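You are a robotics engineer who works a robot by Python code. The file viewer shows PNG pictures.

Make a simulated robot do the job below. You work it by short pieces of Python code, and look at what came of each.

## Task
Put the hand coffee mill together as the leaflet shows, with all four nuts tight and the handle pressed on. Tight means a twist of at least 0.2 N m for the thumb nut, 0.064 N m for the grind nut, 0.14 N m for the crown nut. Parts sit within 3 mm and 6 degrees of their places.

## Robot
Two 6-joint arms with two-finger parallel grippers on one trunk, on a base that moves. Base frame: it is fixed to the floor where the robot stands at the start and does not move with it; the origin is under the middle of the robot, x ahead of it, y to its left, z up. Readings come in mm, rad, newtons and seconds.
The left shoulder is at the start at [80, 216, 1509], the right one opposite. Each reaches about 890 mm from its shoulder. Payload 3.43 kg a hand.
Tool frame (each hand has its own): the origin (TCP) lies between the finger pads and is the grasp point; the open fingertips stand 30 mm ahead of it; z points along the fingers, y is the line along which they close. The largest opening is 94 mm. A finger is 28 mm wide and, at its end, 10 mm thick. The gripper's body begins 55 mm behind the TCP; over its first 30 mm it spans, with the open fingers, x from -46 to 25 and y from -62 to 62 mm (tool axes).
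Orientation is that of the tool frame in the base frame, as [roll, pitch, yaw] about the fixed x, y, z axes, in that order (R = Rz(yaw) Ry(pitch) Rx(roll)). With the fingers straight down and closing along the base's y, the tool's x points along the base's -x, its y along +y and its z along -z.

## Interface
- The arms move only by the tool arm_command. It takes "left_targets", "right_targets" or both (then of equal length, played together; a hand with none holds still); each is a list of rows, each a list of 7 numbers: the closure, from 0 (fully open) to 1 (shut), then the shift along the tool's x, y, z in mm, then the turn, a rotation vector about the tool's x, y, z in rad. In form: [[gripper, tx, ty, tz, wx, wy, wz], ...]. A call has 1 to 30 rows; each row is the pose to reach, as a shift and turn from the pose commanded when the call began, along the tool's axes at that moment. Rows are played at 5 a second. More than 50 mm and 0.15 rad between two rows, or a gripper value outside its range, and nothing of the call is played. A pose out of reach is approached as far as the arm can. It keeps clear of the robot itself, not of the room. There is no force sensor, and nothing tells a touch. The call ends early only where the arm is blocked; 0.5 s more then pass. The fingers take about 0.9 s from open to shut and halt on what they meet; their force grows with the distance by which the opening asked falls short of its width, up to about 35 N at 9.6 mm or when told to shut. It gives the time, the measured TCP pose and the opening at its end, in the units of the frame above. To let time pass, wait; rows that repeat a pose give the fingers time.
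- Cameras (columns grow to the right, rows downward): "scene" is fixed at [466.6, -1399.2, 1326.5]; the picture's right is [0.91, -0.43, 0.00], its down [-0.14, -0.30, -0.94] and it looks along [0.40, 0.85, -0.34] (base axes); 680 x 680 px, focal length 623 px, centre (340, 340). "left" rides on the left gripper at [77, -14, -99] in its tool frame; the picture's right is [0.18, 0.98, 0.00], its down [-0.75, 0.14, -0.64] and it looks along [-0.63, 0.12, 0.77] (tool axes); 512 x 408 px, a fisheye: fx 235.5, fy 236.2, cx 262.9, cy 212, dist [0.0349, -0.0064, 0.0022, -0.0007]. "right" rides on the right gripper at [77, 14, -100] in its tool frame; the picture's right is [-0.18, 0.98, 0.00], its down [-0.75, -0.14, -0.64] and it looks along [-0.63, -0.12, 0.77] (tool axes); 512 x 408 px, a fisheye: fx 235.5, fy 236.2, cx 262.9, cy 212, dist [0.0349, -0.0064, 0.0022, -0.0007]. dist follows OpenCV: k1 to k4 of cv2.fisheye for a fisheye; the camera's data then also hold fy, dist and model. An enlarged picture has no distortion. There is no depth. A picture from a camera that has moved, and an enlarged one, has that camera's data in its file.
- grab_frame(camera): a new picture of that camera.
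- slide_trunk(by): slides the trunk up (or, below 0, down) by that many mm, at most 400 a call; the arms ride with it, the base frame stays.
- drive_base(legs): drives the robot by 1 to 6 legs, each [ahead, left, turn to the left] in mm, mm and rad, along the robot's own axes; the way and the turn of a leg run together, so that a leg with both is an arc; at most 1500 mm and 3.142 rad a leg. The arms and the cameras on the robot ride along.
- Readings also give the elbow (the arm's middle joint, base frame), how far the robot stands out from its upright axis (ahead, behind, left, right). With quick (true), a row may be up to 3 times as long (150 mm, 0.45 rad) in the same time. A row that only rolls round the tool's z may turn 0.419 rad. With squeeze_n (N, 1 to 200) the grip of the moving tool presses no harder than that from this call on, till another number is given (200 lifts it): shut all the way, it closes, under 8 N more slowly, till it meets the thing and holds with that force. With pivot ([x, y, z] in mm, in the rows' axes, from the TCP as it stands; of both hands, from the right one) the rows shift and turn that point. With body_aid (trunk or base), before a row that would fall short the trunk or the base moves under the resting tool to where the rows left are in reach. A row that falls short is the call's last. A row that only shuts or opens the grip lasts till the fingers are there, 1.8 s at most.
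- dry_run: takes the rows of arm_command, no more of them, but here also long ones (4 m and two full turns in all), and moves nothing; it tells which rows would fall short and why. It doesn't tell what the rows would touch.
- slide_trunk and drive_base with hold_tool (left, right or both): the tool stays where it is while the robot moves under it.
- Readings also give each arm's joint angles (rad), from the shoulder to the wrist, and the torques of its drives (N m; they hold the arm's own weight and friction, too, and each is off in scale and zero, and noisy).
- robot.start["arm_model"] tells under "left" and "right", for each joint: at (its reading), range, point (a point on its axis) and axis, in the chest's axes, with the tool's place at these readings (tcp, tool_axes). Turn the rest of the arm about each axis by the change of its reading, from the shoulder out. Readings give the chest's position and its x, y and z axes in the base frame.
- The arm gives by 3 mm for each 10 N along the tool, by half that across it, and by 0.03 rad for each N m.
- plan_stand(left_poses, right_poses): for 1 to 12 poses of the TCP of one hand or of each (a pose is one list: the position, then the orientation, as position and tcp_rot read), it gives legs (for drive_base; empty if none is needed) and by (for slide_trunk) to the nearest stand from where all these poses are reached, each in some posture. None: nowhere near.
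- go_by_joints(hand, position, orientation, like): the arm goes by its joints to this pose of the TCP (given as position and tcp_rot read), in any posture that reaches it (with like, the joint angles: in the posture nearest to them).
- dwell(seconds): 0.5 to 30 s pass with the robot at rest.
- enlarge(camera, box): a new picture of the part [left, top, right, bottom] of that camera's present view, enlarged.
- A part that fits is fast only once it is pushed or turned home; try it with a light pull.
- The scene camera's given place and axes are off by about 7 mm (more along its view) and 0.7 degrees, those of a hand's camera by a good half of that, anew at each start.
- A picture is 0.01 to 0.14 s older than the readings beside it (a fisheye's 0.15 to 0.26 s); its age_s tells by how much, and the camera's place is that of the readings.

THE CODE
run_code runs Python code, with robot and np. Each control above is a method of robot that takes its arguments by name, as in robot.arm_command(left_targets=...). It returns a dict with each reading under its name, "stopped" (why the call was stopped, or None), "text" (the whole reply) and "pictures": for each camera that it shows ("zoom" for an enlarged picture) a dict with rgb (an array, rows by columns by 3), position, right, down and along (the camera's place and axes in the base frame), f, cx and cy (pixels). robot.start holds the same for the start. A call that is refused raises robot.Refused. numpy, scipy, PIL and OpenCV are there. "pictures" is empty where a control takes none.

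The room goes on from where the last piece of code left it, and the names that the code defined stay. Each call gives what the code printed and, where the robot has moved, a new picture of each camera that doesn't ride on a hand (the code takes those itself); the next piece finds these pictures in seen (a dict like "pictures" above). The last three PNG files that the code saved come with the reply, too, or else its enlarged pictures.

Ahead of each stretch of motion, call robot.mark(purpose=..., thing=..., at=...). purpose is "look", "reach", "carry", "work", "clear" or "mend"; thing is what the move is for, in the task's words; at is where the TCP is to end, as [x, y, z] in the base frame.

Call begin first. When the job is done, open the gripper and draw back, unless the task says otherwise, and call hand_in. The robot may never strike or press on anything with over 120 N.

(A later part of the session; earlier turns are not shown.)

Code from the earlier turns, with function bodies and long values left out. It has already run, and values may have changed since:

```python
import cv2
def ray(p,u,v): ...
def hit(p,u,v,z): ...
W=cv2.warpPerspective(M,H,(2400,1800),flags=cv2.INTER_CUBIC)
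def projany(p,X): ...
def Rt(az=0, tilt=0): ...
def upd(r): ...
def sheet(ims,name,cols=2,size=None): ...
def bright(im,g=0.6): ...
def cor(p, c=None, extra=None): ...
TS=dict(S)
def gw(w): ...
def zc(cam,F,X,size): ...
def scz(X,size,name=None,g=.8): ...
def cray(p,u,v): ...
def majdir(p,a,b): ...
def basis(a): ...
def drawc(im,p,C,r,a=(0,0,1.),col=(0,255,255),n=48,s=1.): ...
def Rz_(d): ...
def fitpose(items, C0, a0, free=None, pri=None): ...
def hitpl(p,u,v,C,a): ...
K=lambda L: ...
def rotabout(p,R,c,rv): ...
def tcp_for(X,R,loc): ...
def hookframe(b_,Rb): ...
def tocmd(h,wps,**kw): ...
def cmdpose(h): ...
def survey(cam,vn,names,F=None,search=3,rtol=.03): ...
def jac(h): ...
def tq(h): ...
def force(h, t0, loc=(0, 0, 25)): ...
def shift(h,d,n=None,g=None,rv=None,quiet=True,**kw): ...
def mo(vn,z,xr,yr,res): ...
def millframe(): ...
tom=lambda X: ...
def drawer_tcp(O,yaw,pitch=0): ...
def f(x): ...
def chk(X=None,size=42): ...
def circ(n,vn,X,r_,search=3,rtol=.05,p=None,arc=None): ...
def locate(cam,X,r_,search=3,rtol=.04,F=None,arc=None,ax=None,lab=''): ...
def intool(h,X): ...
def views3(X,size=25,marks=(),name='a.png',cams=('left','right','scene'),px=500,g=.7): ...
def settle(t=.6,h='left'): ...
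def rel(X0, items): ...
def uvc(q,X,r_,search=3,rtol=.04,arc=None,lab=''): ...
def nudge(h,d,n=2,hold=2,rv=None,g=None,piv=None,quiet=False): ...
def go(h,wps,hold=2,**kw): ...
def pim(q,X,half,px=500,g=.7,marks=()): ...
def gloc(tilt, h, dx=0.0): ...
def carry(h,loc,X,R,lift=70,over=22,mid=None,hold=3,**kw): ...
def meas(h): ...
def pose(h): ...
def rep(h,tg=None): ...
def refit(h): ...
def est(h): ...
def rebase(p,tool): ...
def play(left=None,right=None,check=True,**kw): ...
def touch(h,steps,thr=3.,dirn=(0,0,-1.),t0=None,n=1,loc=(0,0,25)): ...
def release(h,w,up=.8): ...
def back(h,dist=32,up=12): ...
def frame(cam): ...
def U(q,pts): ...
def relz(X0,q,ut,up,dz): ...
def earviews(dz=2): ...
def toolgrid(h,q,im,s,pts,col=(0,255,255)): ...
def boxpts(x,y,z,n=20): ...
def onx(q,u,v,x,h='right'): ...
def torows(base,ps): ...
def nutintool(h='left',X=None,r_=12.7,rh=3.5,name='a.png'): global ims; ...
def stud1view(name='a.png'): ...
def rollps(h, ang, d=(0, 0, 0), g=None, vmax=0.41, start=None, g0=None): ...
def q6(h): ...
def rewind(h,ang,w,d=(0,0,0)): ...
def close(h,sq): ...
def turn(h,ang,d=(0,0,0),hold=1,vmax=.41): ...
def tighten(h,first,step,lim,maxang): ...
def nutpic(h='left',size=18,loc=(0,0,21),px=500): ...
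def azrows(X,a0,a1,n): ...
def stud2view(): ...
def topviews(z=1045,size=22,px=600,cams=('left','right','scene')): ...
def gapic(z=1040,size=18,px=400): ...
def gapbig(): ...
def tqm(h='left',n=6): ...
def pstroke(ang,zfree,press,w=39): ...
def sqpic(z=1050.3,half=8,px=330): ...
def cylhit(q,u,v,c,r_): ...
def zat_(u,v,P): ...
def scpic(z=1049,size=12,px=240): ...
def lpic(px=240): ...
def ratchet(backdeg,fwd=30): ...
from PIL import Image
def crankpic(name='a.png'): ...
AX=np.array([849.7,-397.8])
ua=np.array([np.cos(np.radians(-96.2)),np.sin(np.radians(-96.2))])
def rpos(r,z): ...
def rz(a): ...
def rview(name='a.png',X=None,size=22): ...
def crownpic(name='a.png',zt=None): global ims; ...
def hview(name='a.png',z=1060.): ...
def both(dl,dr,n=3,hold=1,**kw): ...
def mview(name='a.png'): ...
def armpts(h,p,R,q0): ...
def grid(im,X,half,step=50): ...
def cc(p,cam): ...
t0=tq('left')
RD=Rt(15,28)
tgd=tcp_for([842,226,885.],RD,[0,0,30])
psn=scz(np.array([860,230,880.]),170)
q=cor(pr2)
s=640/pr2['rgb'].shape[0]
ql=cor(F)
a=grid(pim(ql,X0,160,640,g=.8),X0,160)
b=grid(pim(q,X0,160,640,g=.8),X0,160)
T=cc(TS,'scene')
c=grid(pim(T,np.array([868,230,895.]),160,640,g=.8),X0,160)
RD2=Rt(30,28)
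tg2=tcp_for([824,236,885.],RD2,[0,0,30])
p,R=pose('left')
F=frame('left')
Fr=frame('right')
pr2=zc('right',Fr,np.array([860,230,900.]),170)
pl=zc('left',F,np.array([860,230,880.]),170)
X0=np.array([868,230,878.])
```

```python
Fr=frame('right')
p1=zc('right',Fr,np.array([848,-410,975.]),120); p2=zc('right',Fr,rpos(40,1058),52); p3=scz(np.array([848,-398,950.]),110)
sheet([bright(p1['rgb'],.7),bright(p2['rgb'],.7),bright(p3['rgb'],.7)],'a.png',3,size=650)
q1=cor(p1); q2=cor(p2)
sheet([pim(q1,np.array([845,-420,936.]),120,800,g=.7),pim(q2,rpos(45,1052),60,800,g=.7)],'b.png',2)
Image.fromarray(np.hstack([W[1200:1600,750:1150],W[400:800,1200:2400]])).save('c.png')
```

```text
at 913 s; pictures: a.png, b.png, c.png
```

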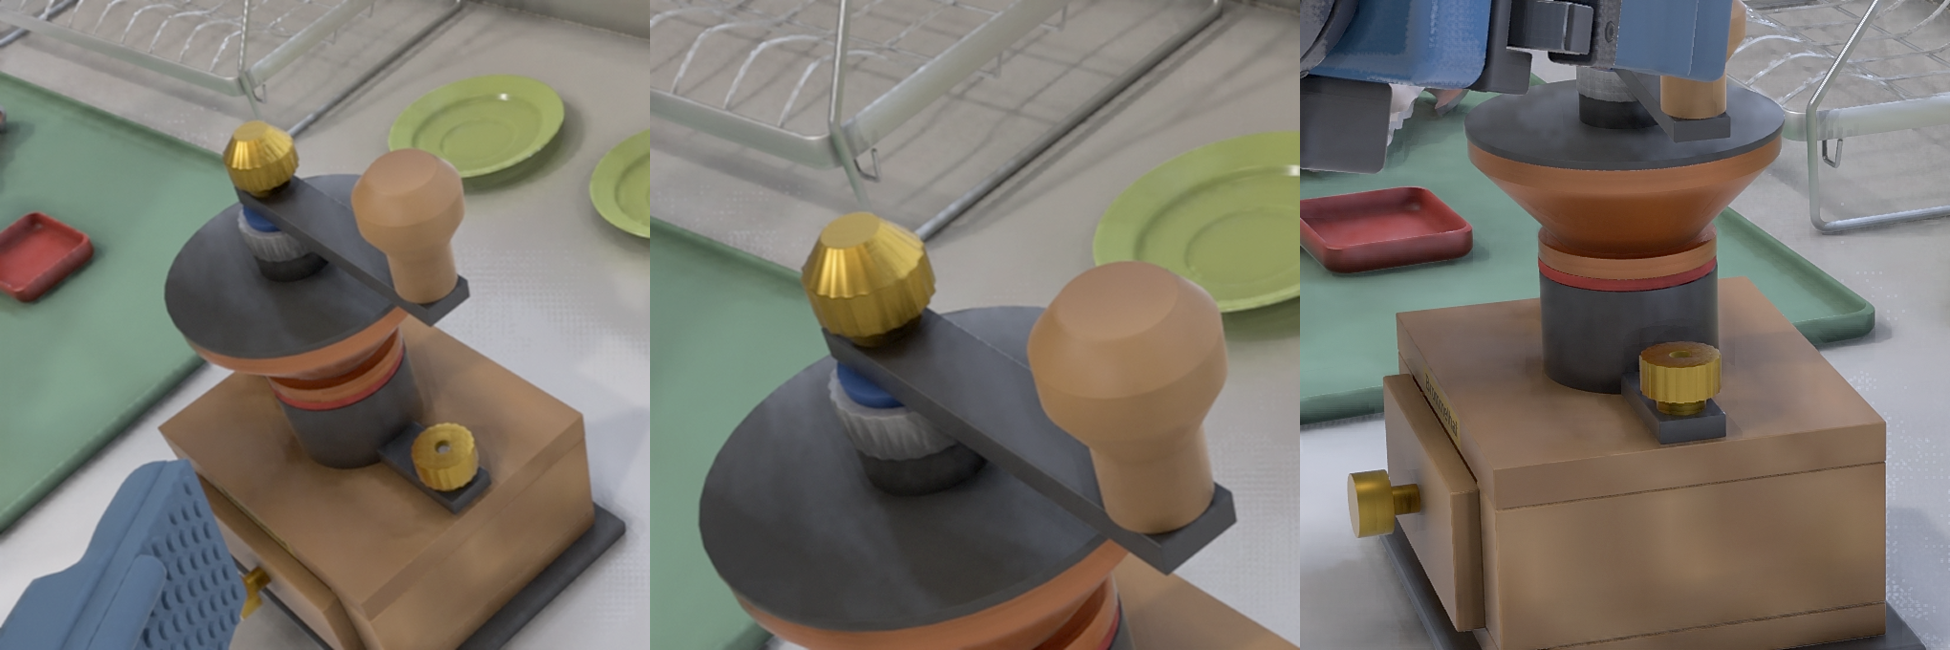

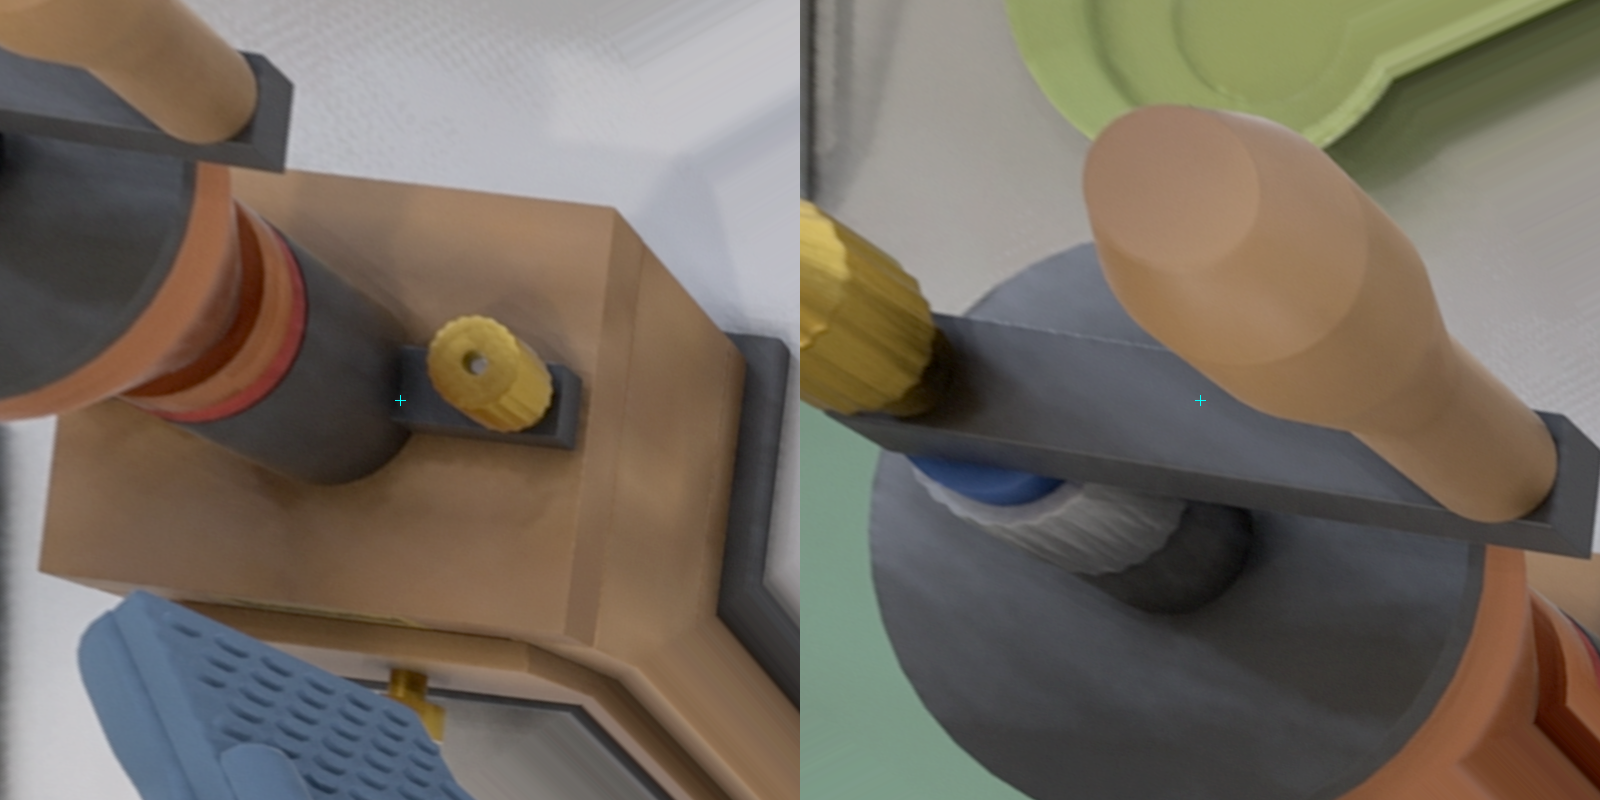

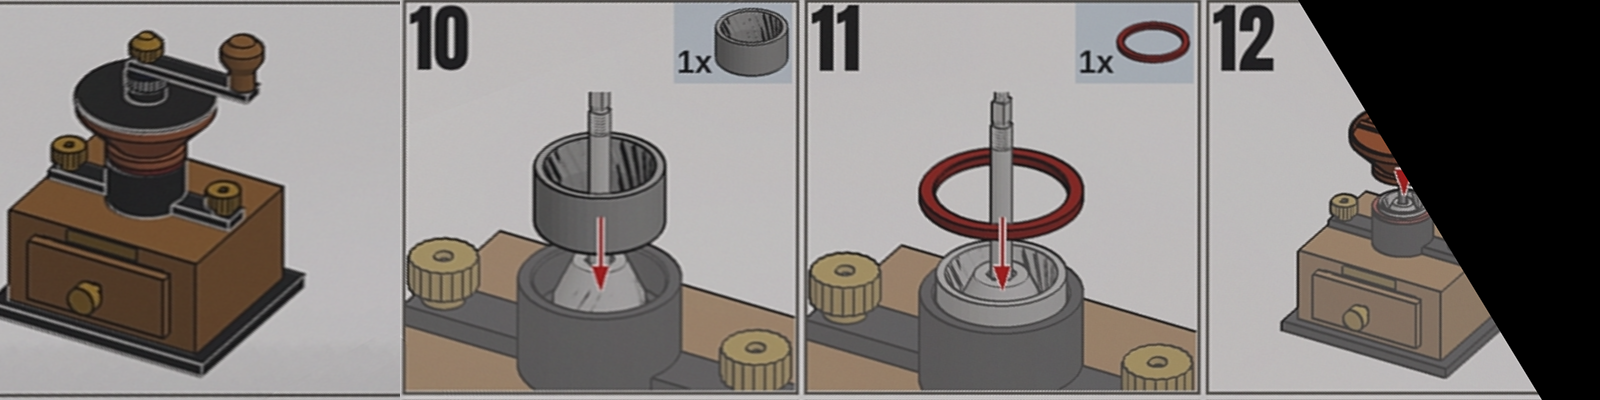

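```python
psn=scz(rpos(45,1050),40); qs=cor(psn); s=800/psn['rgb'].shape[0]
pr=zc('right',Fr,rpos(85,1052),24); qr=cor(pr); s2=800/pr['rgb'].shape[0]
pc=zc('right',Fr,rpos(0,1050),24); qc=cor(pc)
A=cv2.resize(bright(psn['rgb'],.7),(800,800),interpolation=cv2.INTER_CUBIC); B_=cv2.resize(bright(pr['rgb'],.7),(800,800),interpolation=cv2.INTER_CUBIC)
lat=np.array([-ua[1],ua[0],0])
for r_ in (92,-10):
  for sd in (-9,9):
    for z in (1052,1046):
        X=rpos(r_,z)+lat*sd
        cv2.circle(A,tuple((projany(qs,X)[0]*s).astype(int).tolist()),3,(0,255,255),-1); cv2.circle(B_,tuple((projany(qr,X)[0]*s2).astype(int).tolist()),3,(0,255,255),-1)
sheet([A,B_],'a.png',2)
Cc=cv2.resize(bright(pc['rgb'],.7),(800,800),interpolation=cv2.INTER_CUBIC)
for sd in (-9,9):
    for z in (1052,1046): cv2.circle(Cc,tuple((projany(qc,rpos(-10,z)+lat*sd)[0]*800/pc['rgb'].shape[0]).astype(int).tolist()),3,(0,255,255),-1)
drawc(Cc,qc,rpos(0,1072),6,s=800/pc['rgb'].shape[0],n=24)
Image.fromarray(Cc).save('b.png')
```

```text
at 913 s; pictures: a.png, b.png
```

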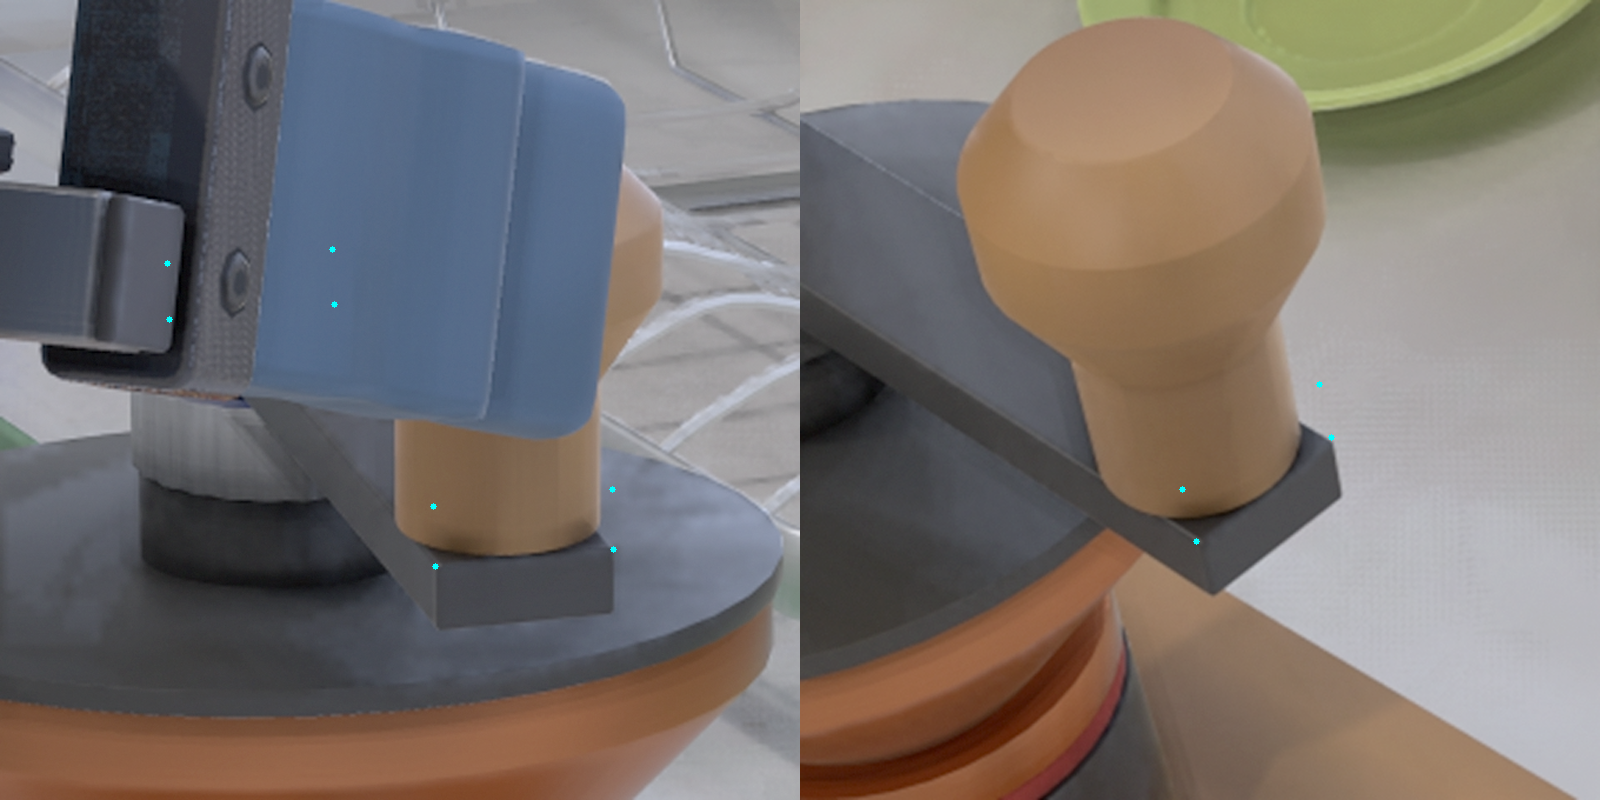

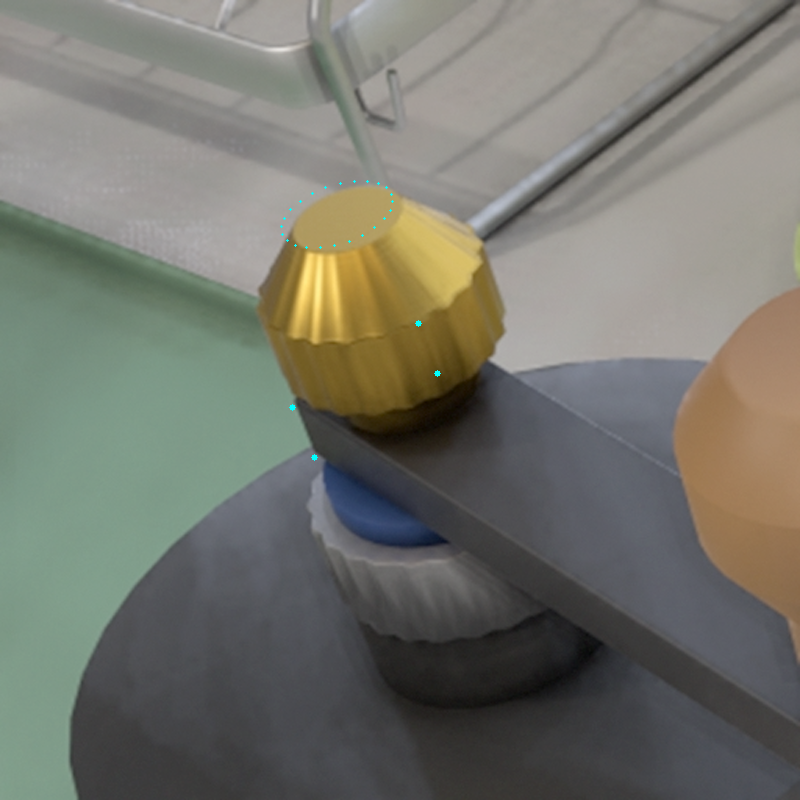

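```python
def tri(items):
    A=np.zeros((3,3)); b=np.zeros(3)
    for q_,u in items:
        d=ray(q_,*u); P_=np.eye(3)-np.outer(d,d); A+=P_; b+=P_@q_['position']
    return np.linalg.solve(A,b)
e1=tri([(qs,(437/s,566/s)),(qr,(400/s2,540/s2))]); e2=tri([(qs,(613/s,548/s)),(qr,(533/s2,441/s2))]); e=(e1+e2)/2
print('end top',e,'az',np.degrees(np.arctan2(e[1]-AX[1],e[0]-AX[0])),'tilt',np.degrees(np.arctan((1052.2-e[2])/92)))
a0=psn['rgb'].copy(); upd(robot.dwell(seconds=5))
psn2=scz(rpos(45,1050),40)
g=lambda im: np.float32(cv2.cvtColor(im,cv2.COLOR_RGB2GRAY))[380:560,300:560]
print('shift px',cv2.phaseCorrelate(g(a0),g(psn2['rgb'])))
pz=zc('right',frame('right'),rpos(3,1052),15)
sheet([bright(a0,.7),bright(psn2['rgb'],.7),bright(pz['rgb'],.55)],'a.png',3,size=640)
```

```text
end top [ 839.6  -489.78 1046.23] az -96.26332922640606 tilt 3.7121750410411614
shift px ((-0.033859926289352416, -0.019097941479429892), 1.0381473136242525)
at 918 s; pictures: scene, a.png
```

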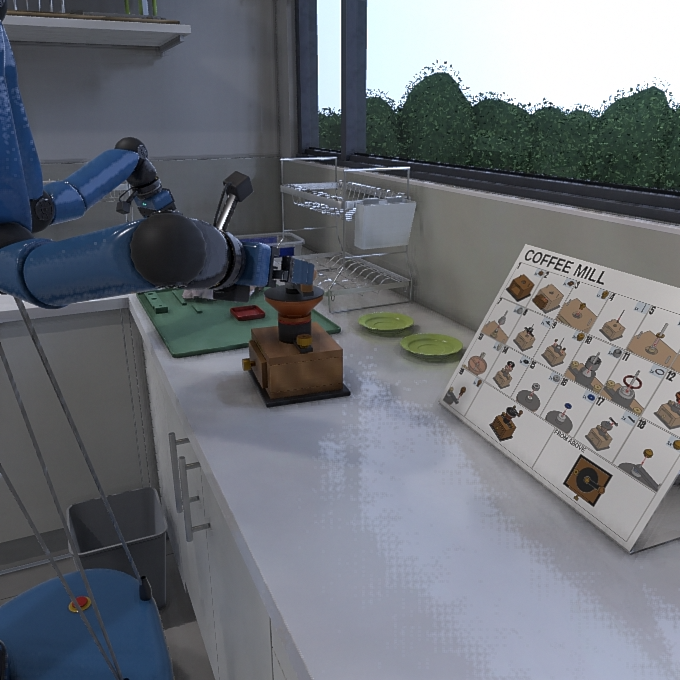

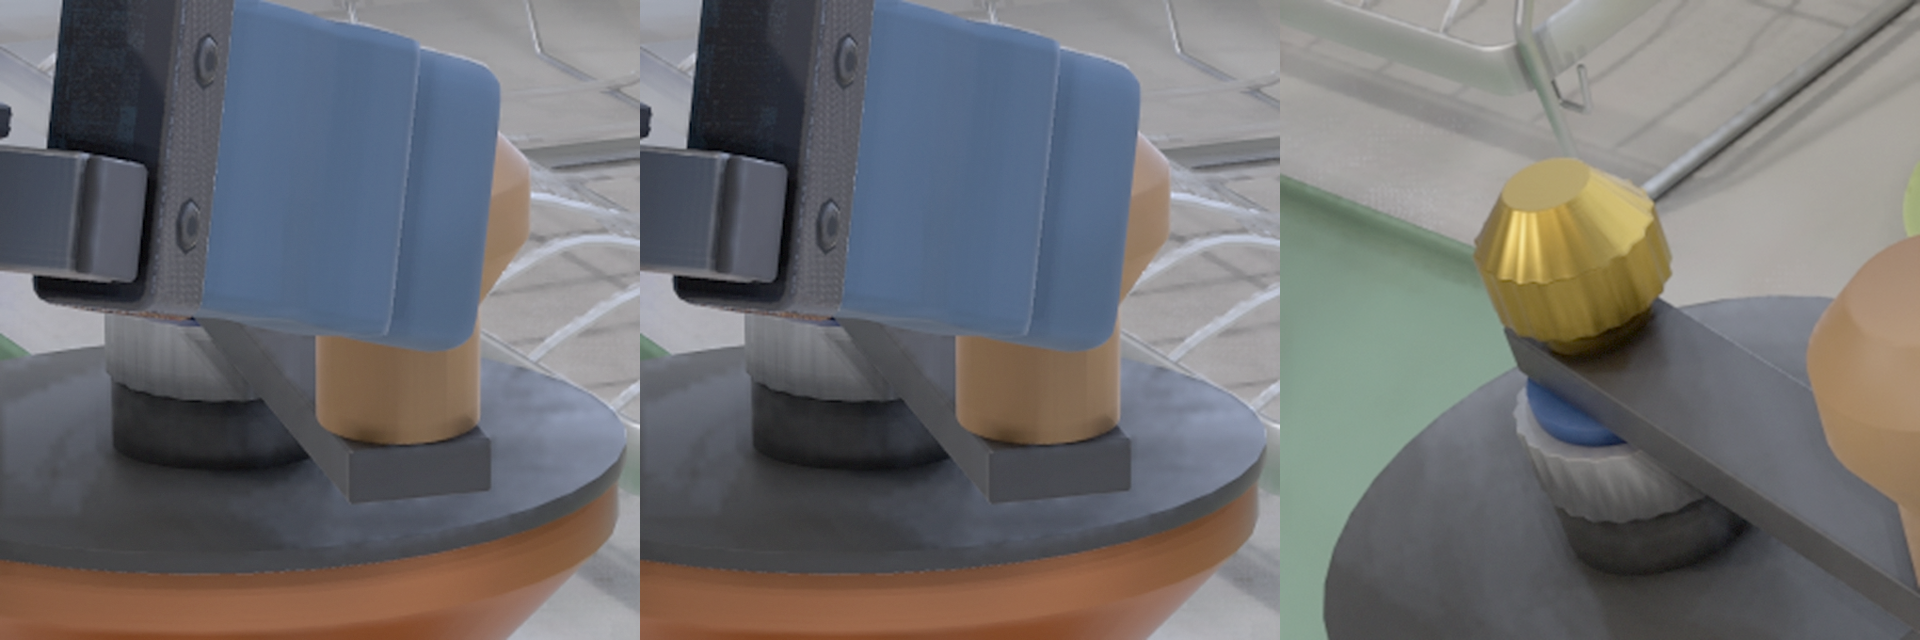

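```python
p1=scz(np.array([841.1,-463.0,946.]),14); n=p1['rgb'].shape[0]
p2=scz(np.array([849.7,-397.8,1036.]),14)
p3=zc('right',frame('right'),np.array([841.1,-463.0,946.]),20)
sheet([bright(p1['rgb'],.6)[n//5:4*n//5,n//5:4*n//5],bright(p2['rgb'],.6)[n//5:4*n//5,n//5:4*n//5],bright(p3['rgb'],.6)],'a.png',3,size=640)
Image.fromarray(W[1200:1600,0:400][180:400,0:260]).resize((1040,880),Image.BICUBIC).save('b.png')
Image.fromarray(W[1200:1400,800:1060]).resize((1170,900),Image.BICUBIC).save('c.png')
```

```text
at 918 s; pictures: a.png, b.png, c.png
```

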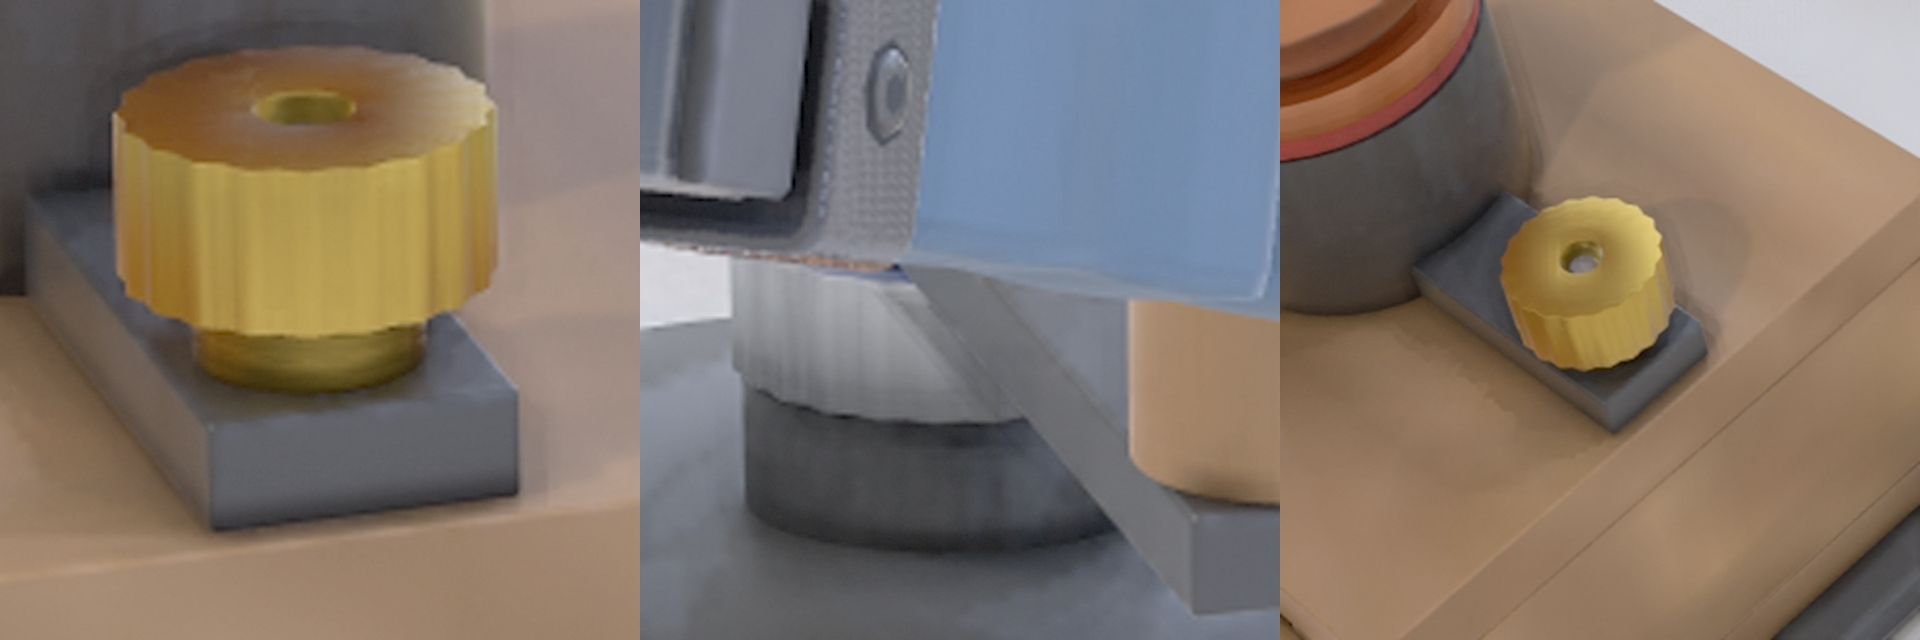

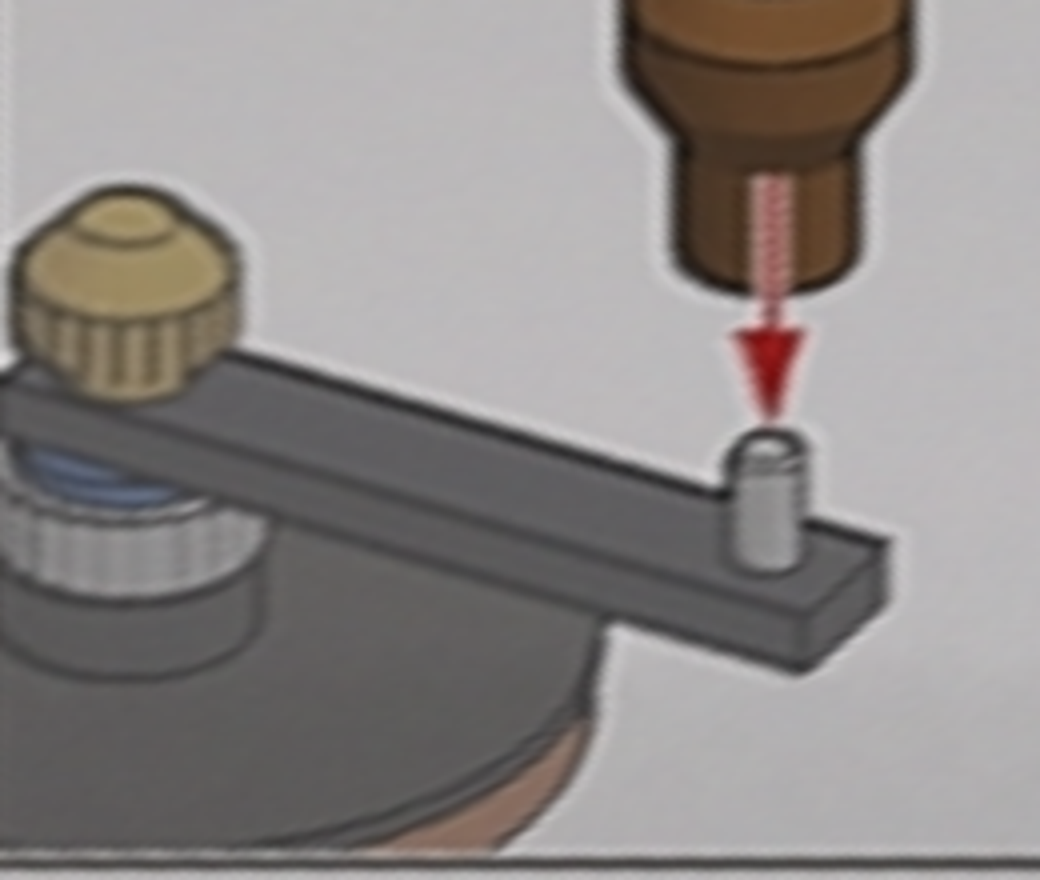

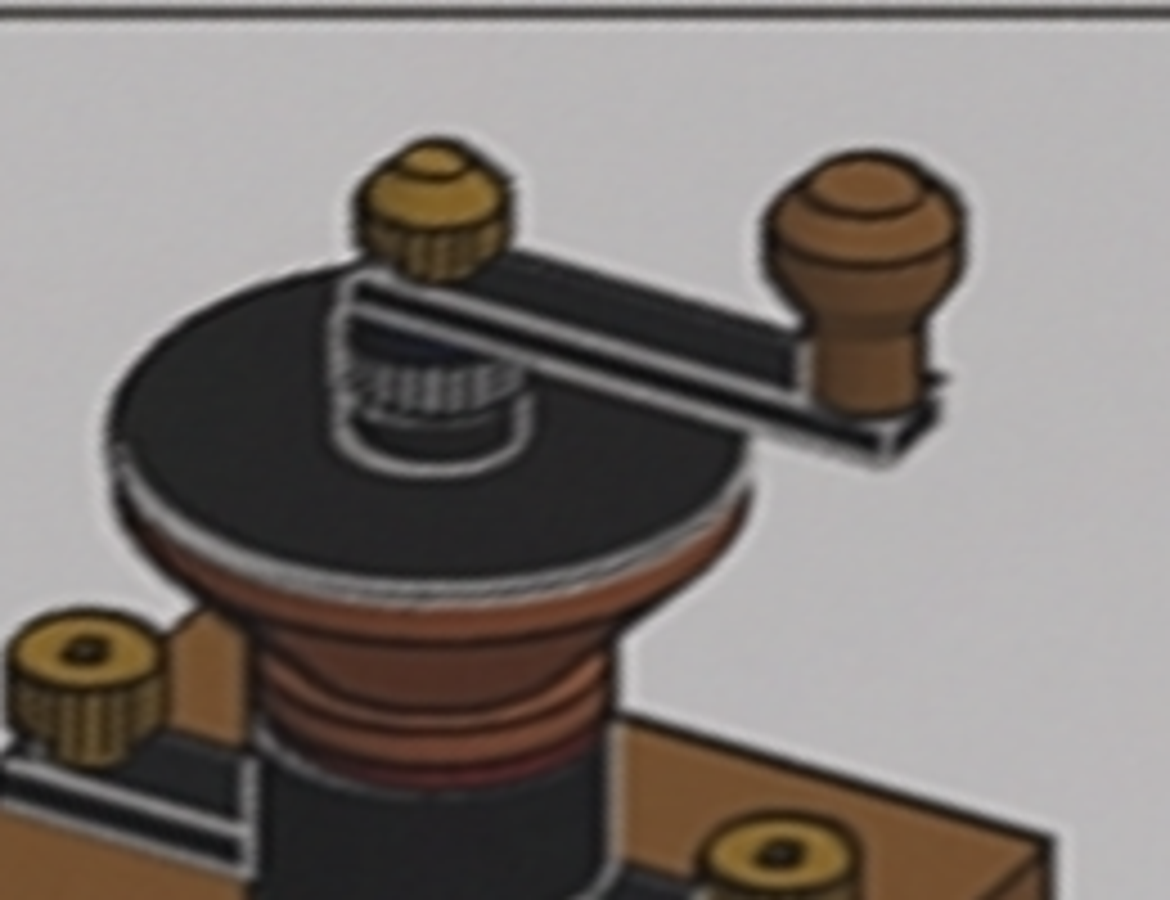

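Request:
hand_in()

```text
Handed in.
```

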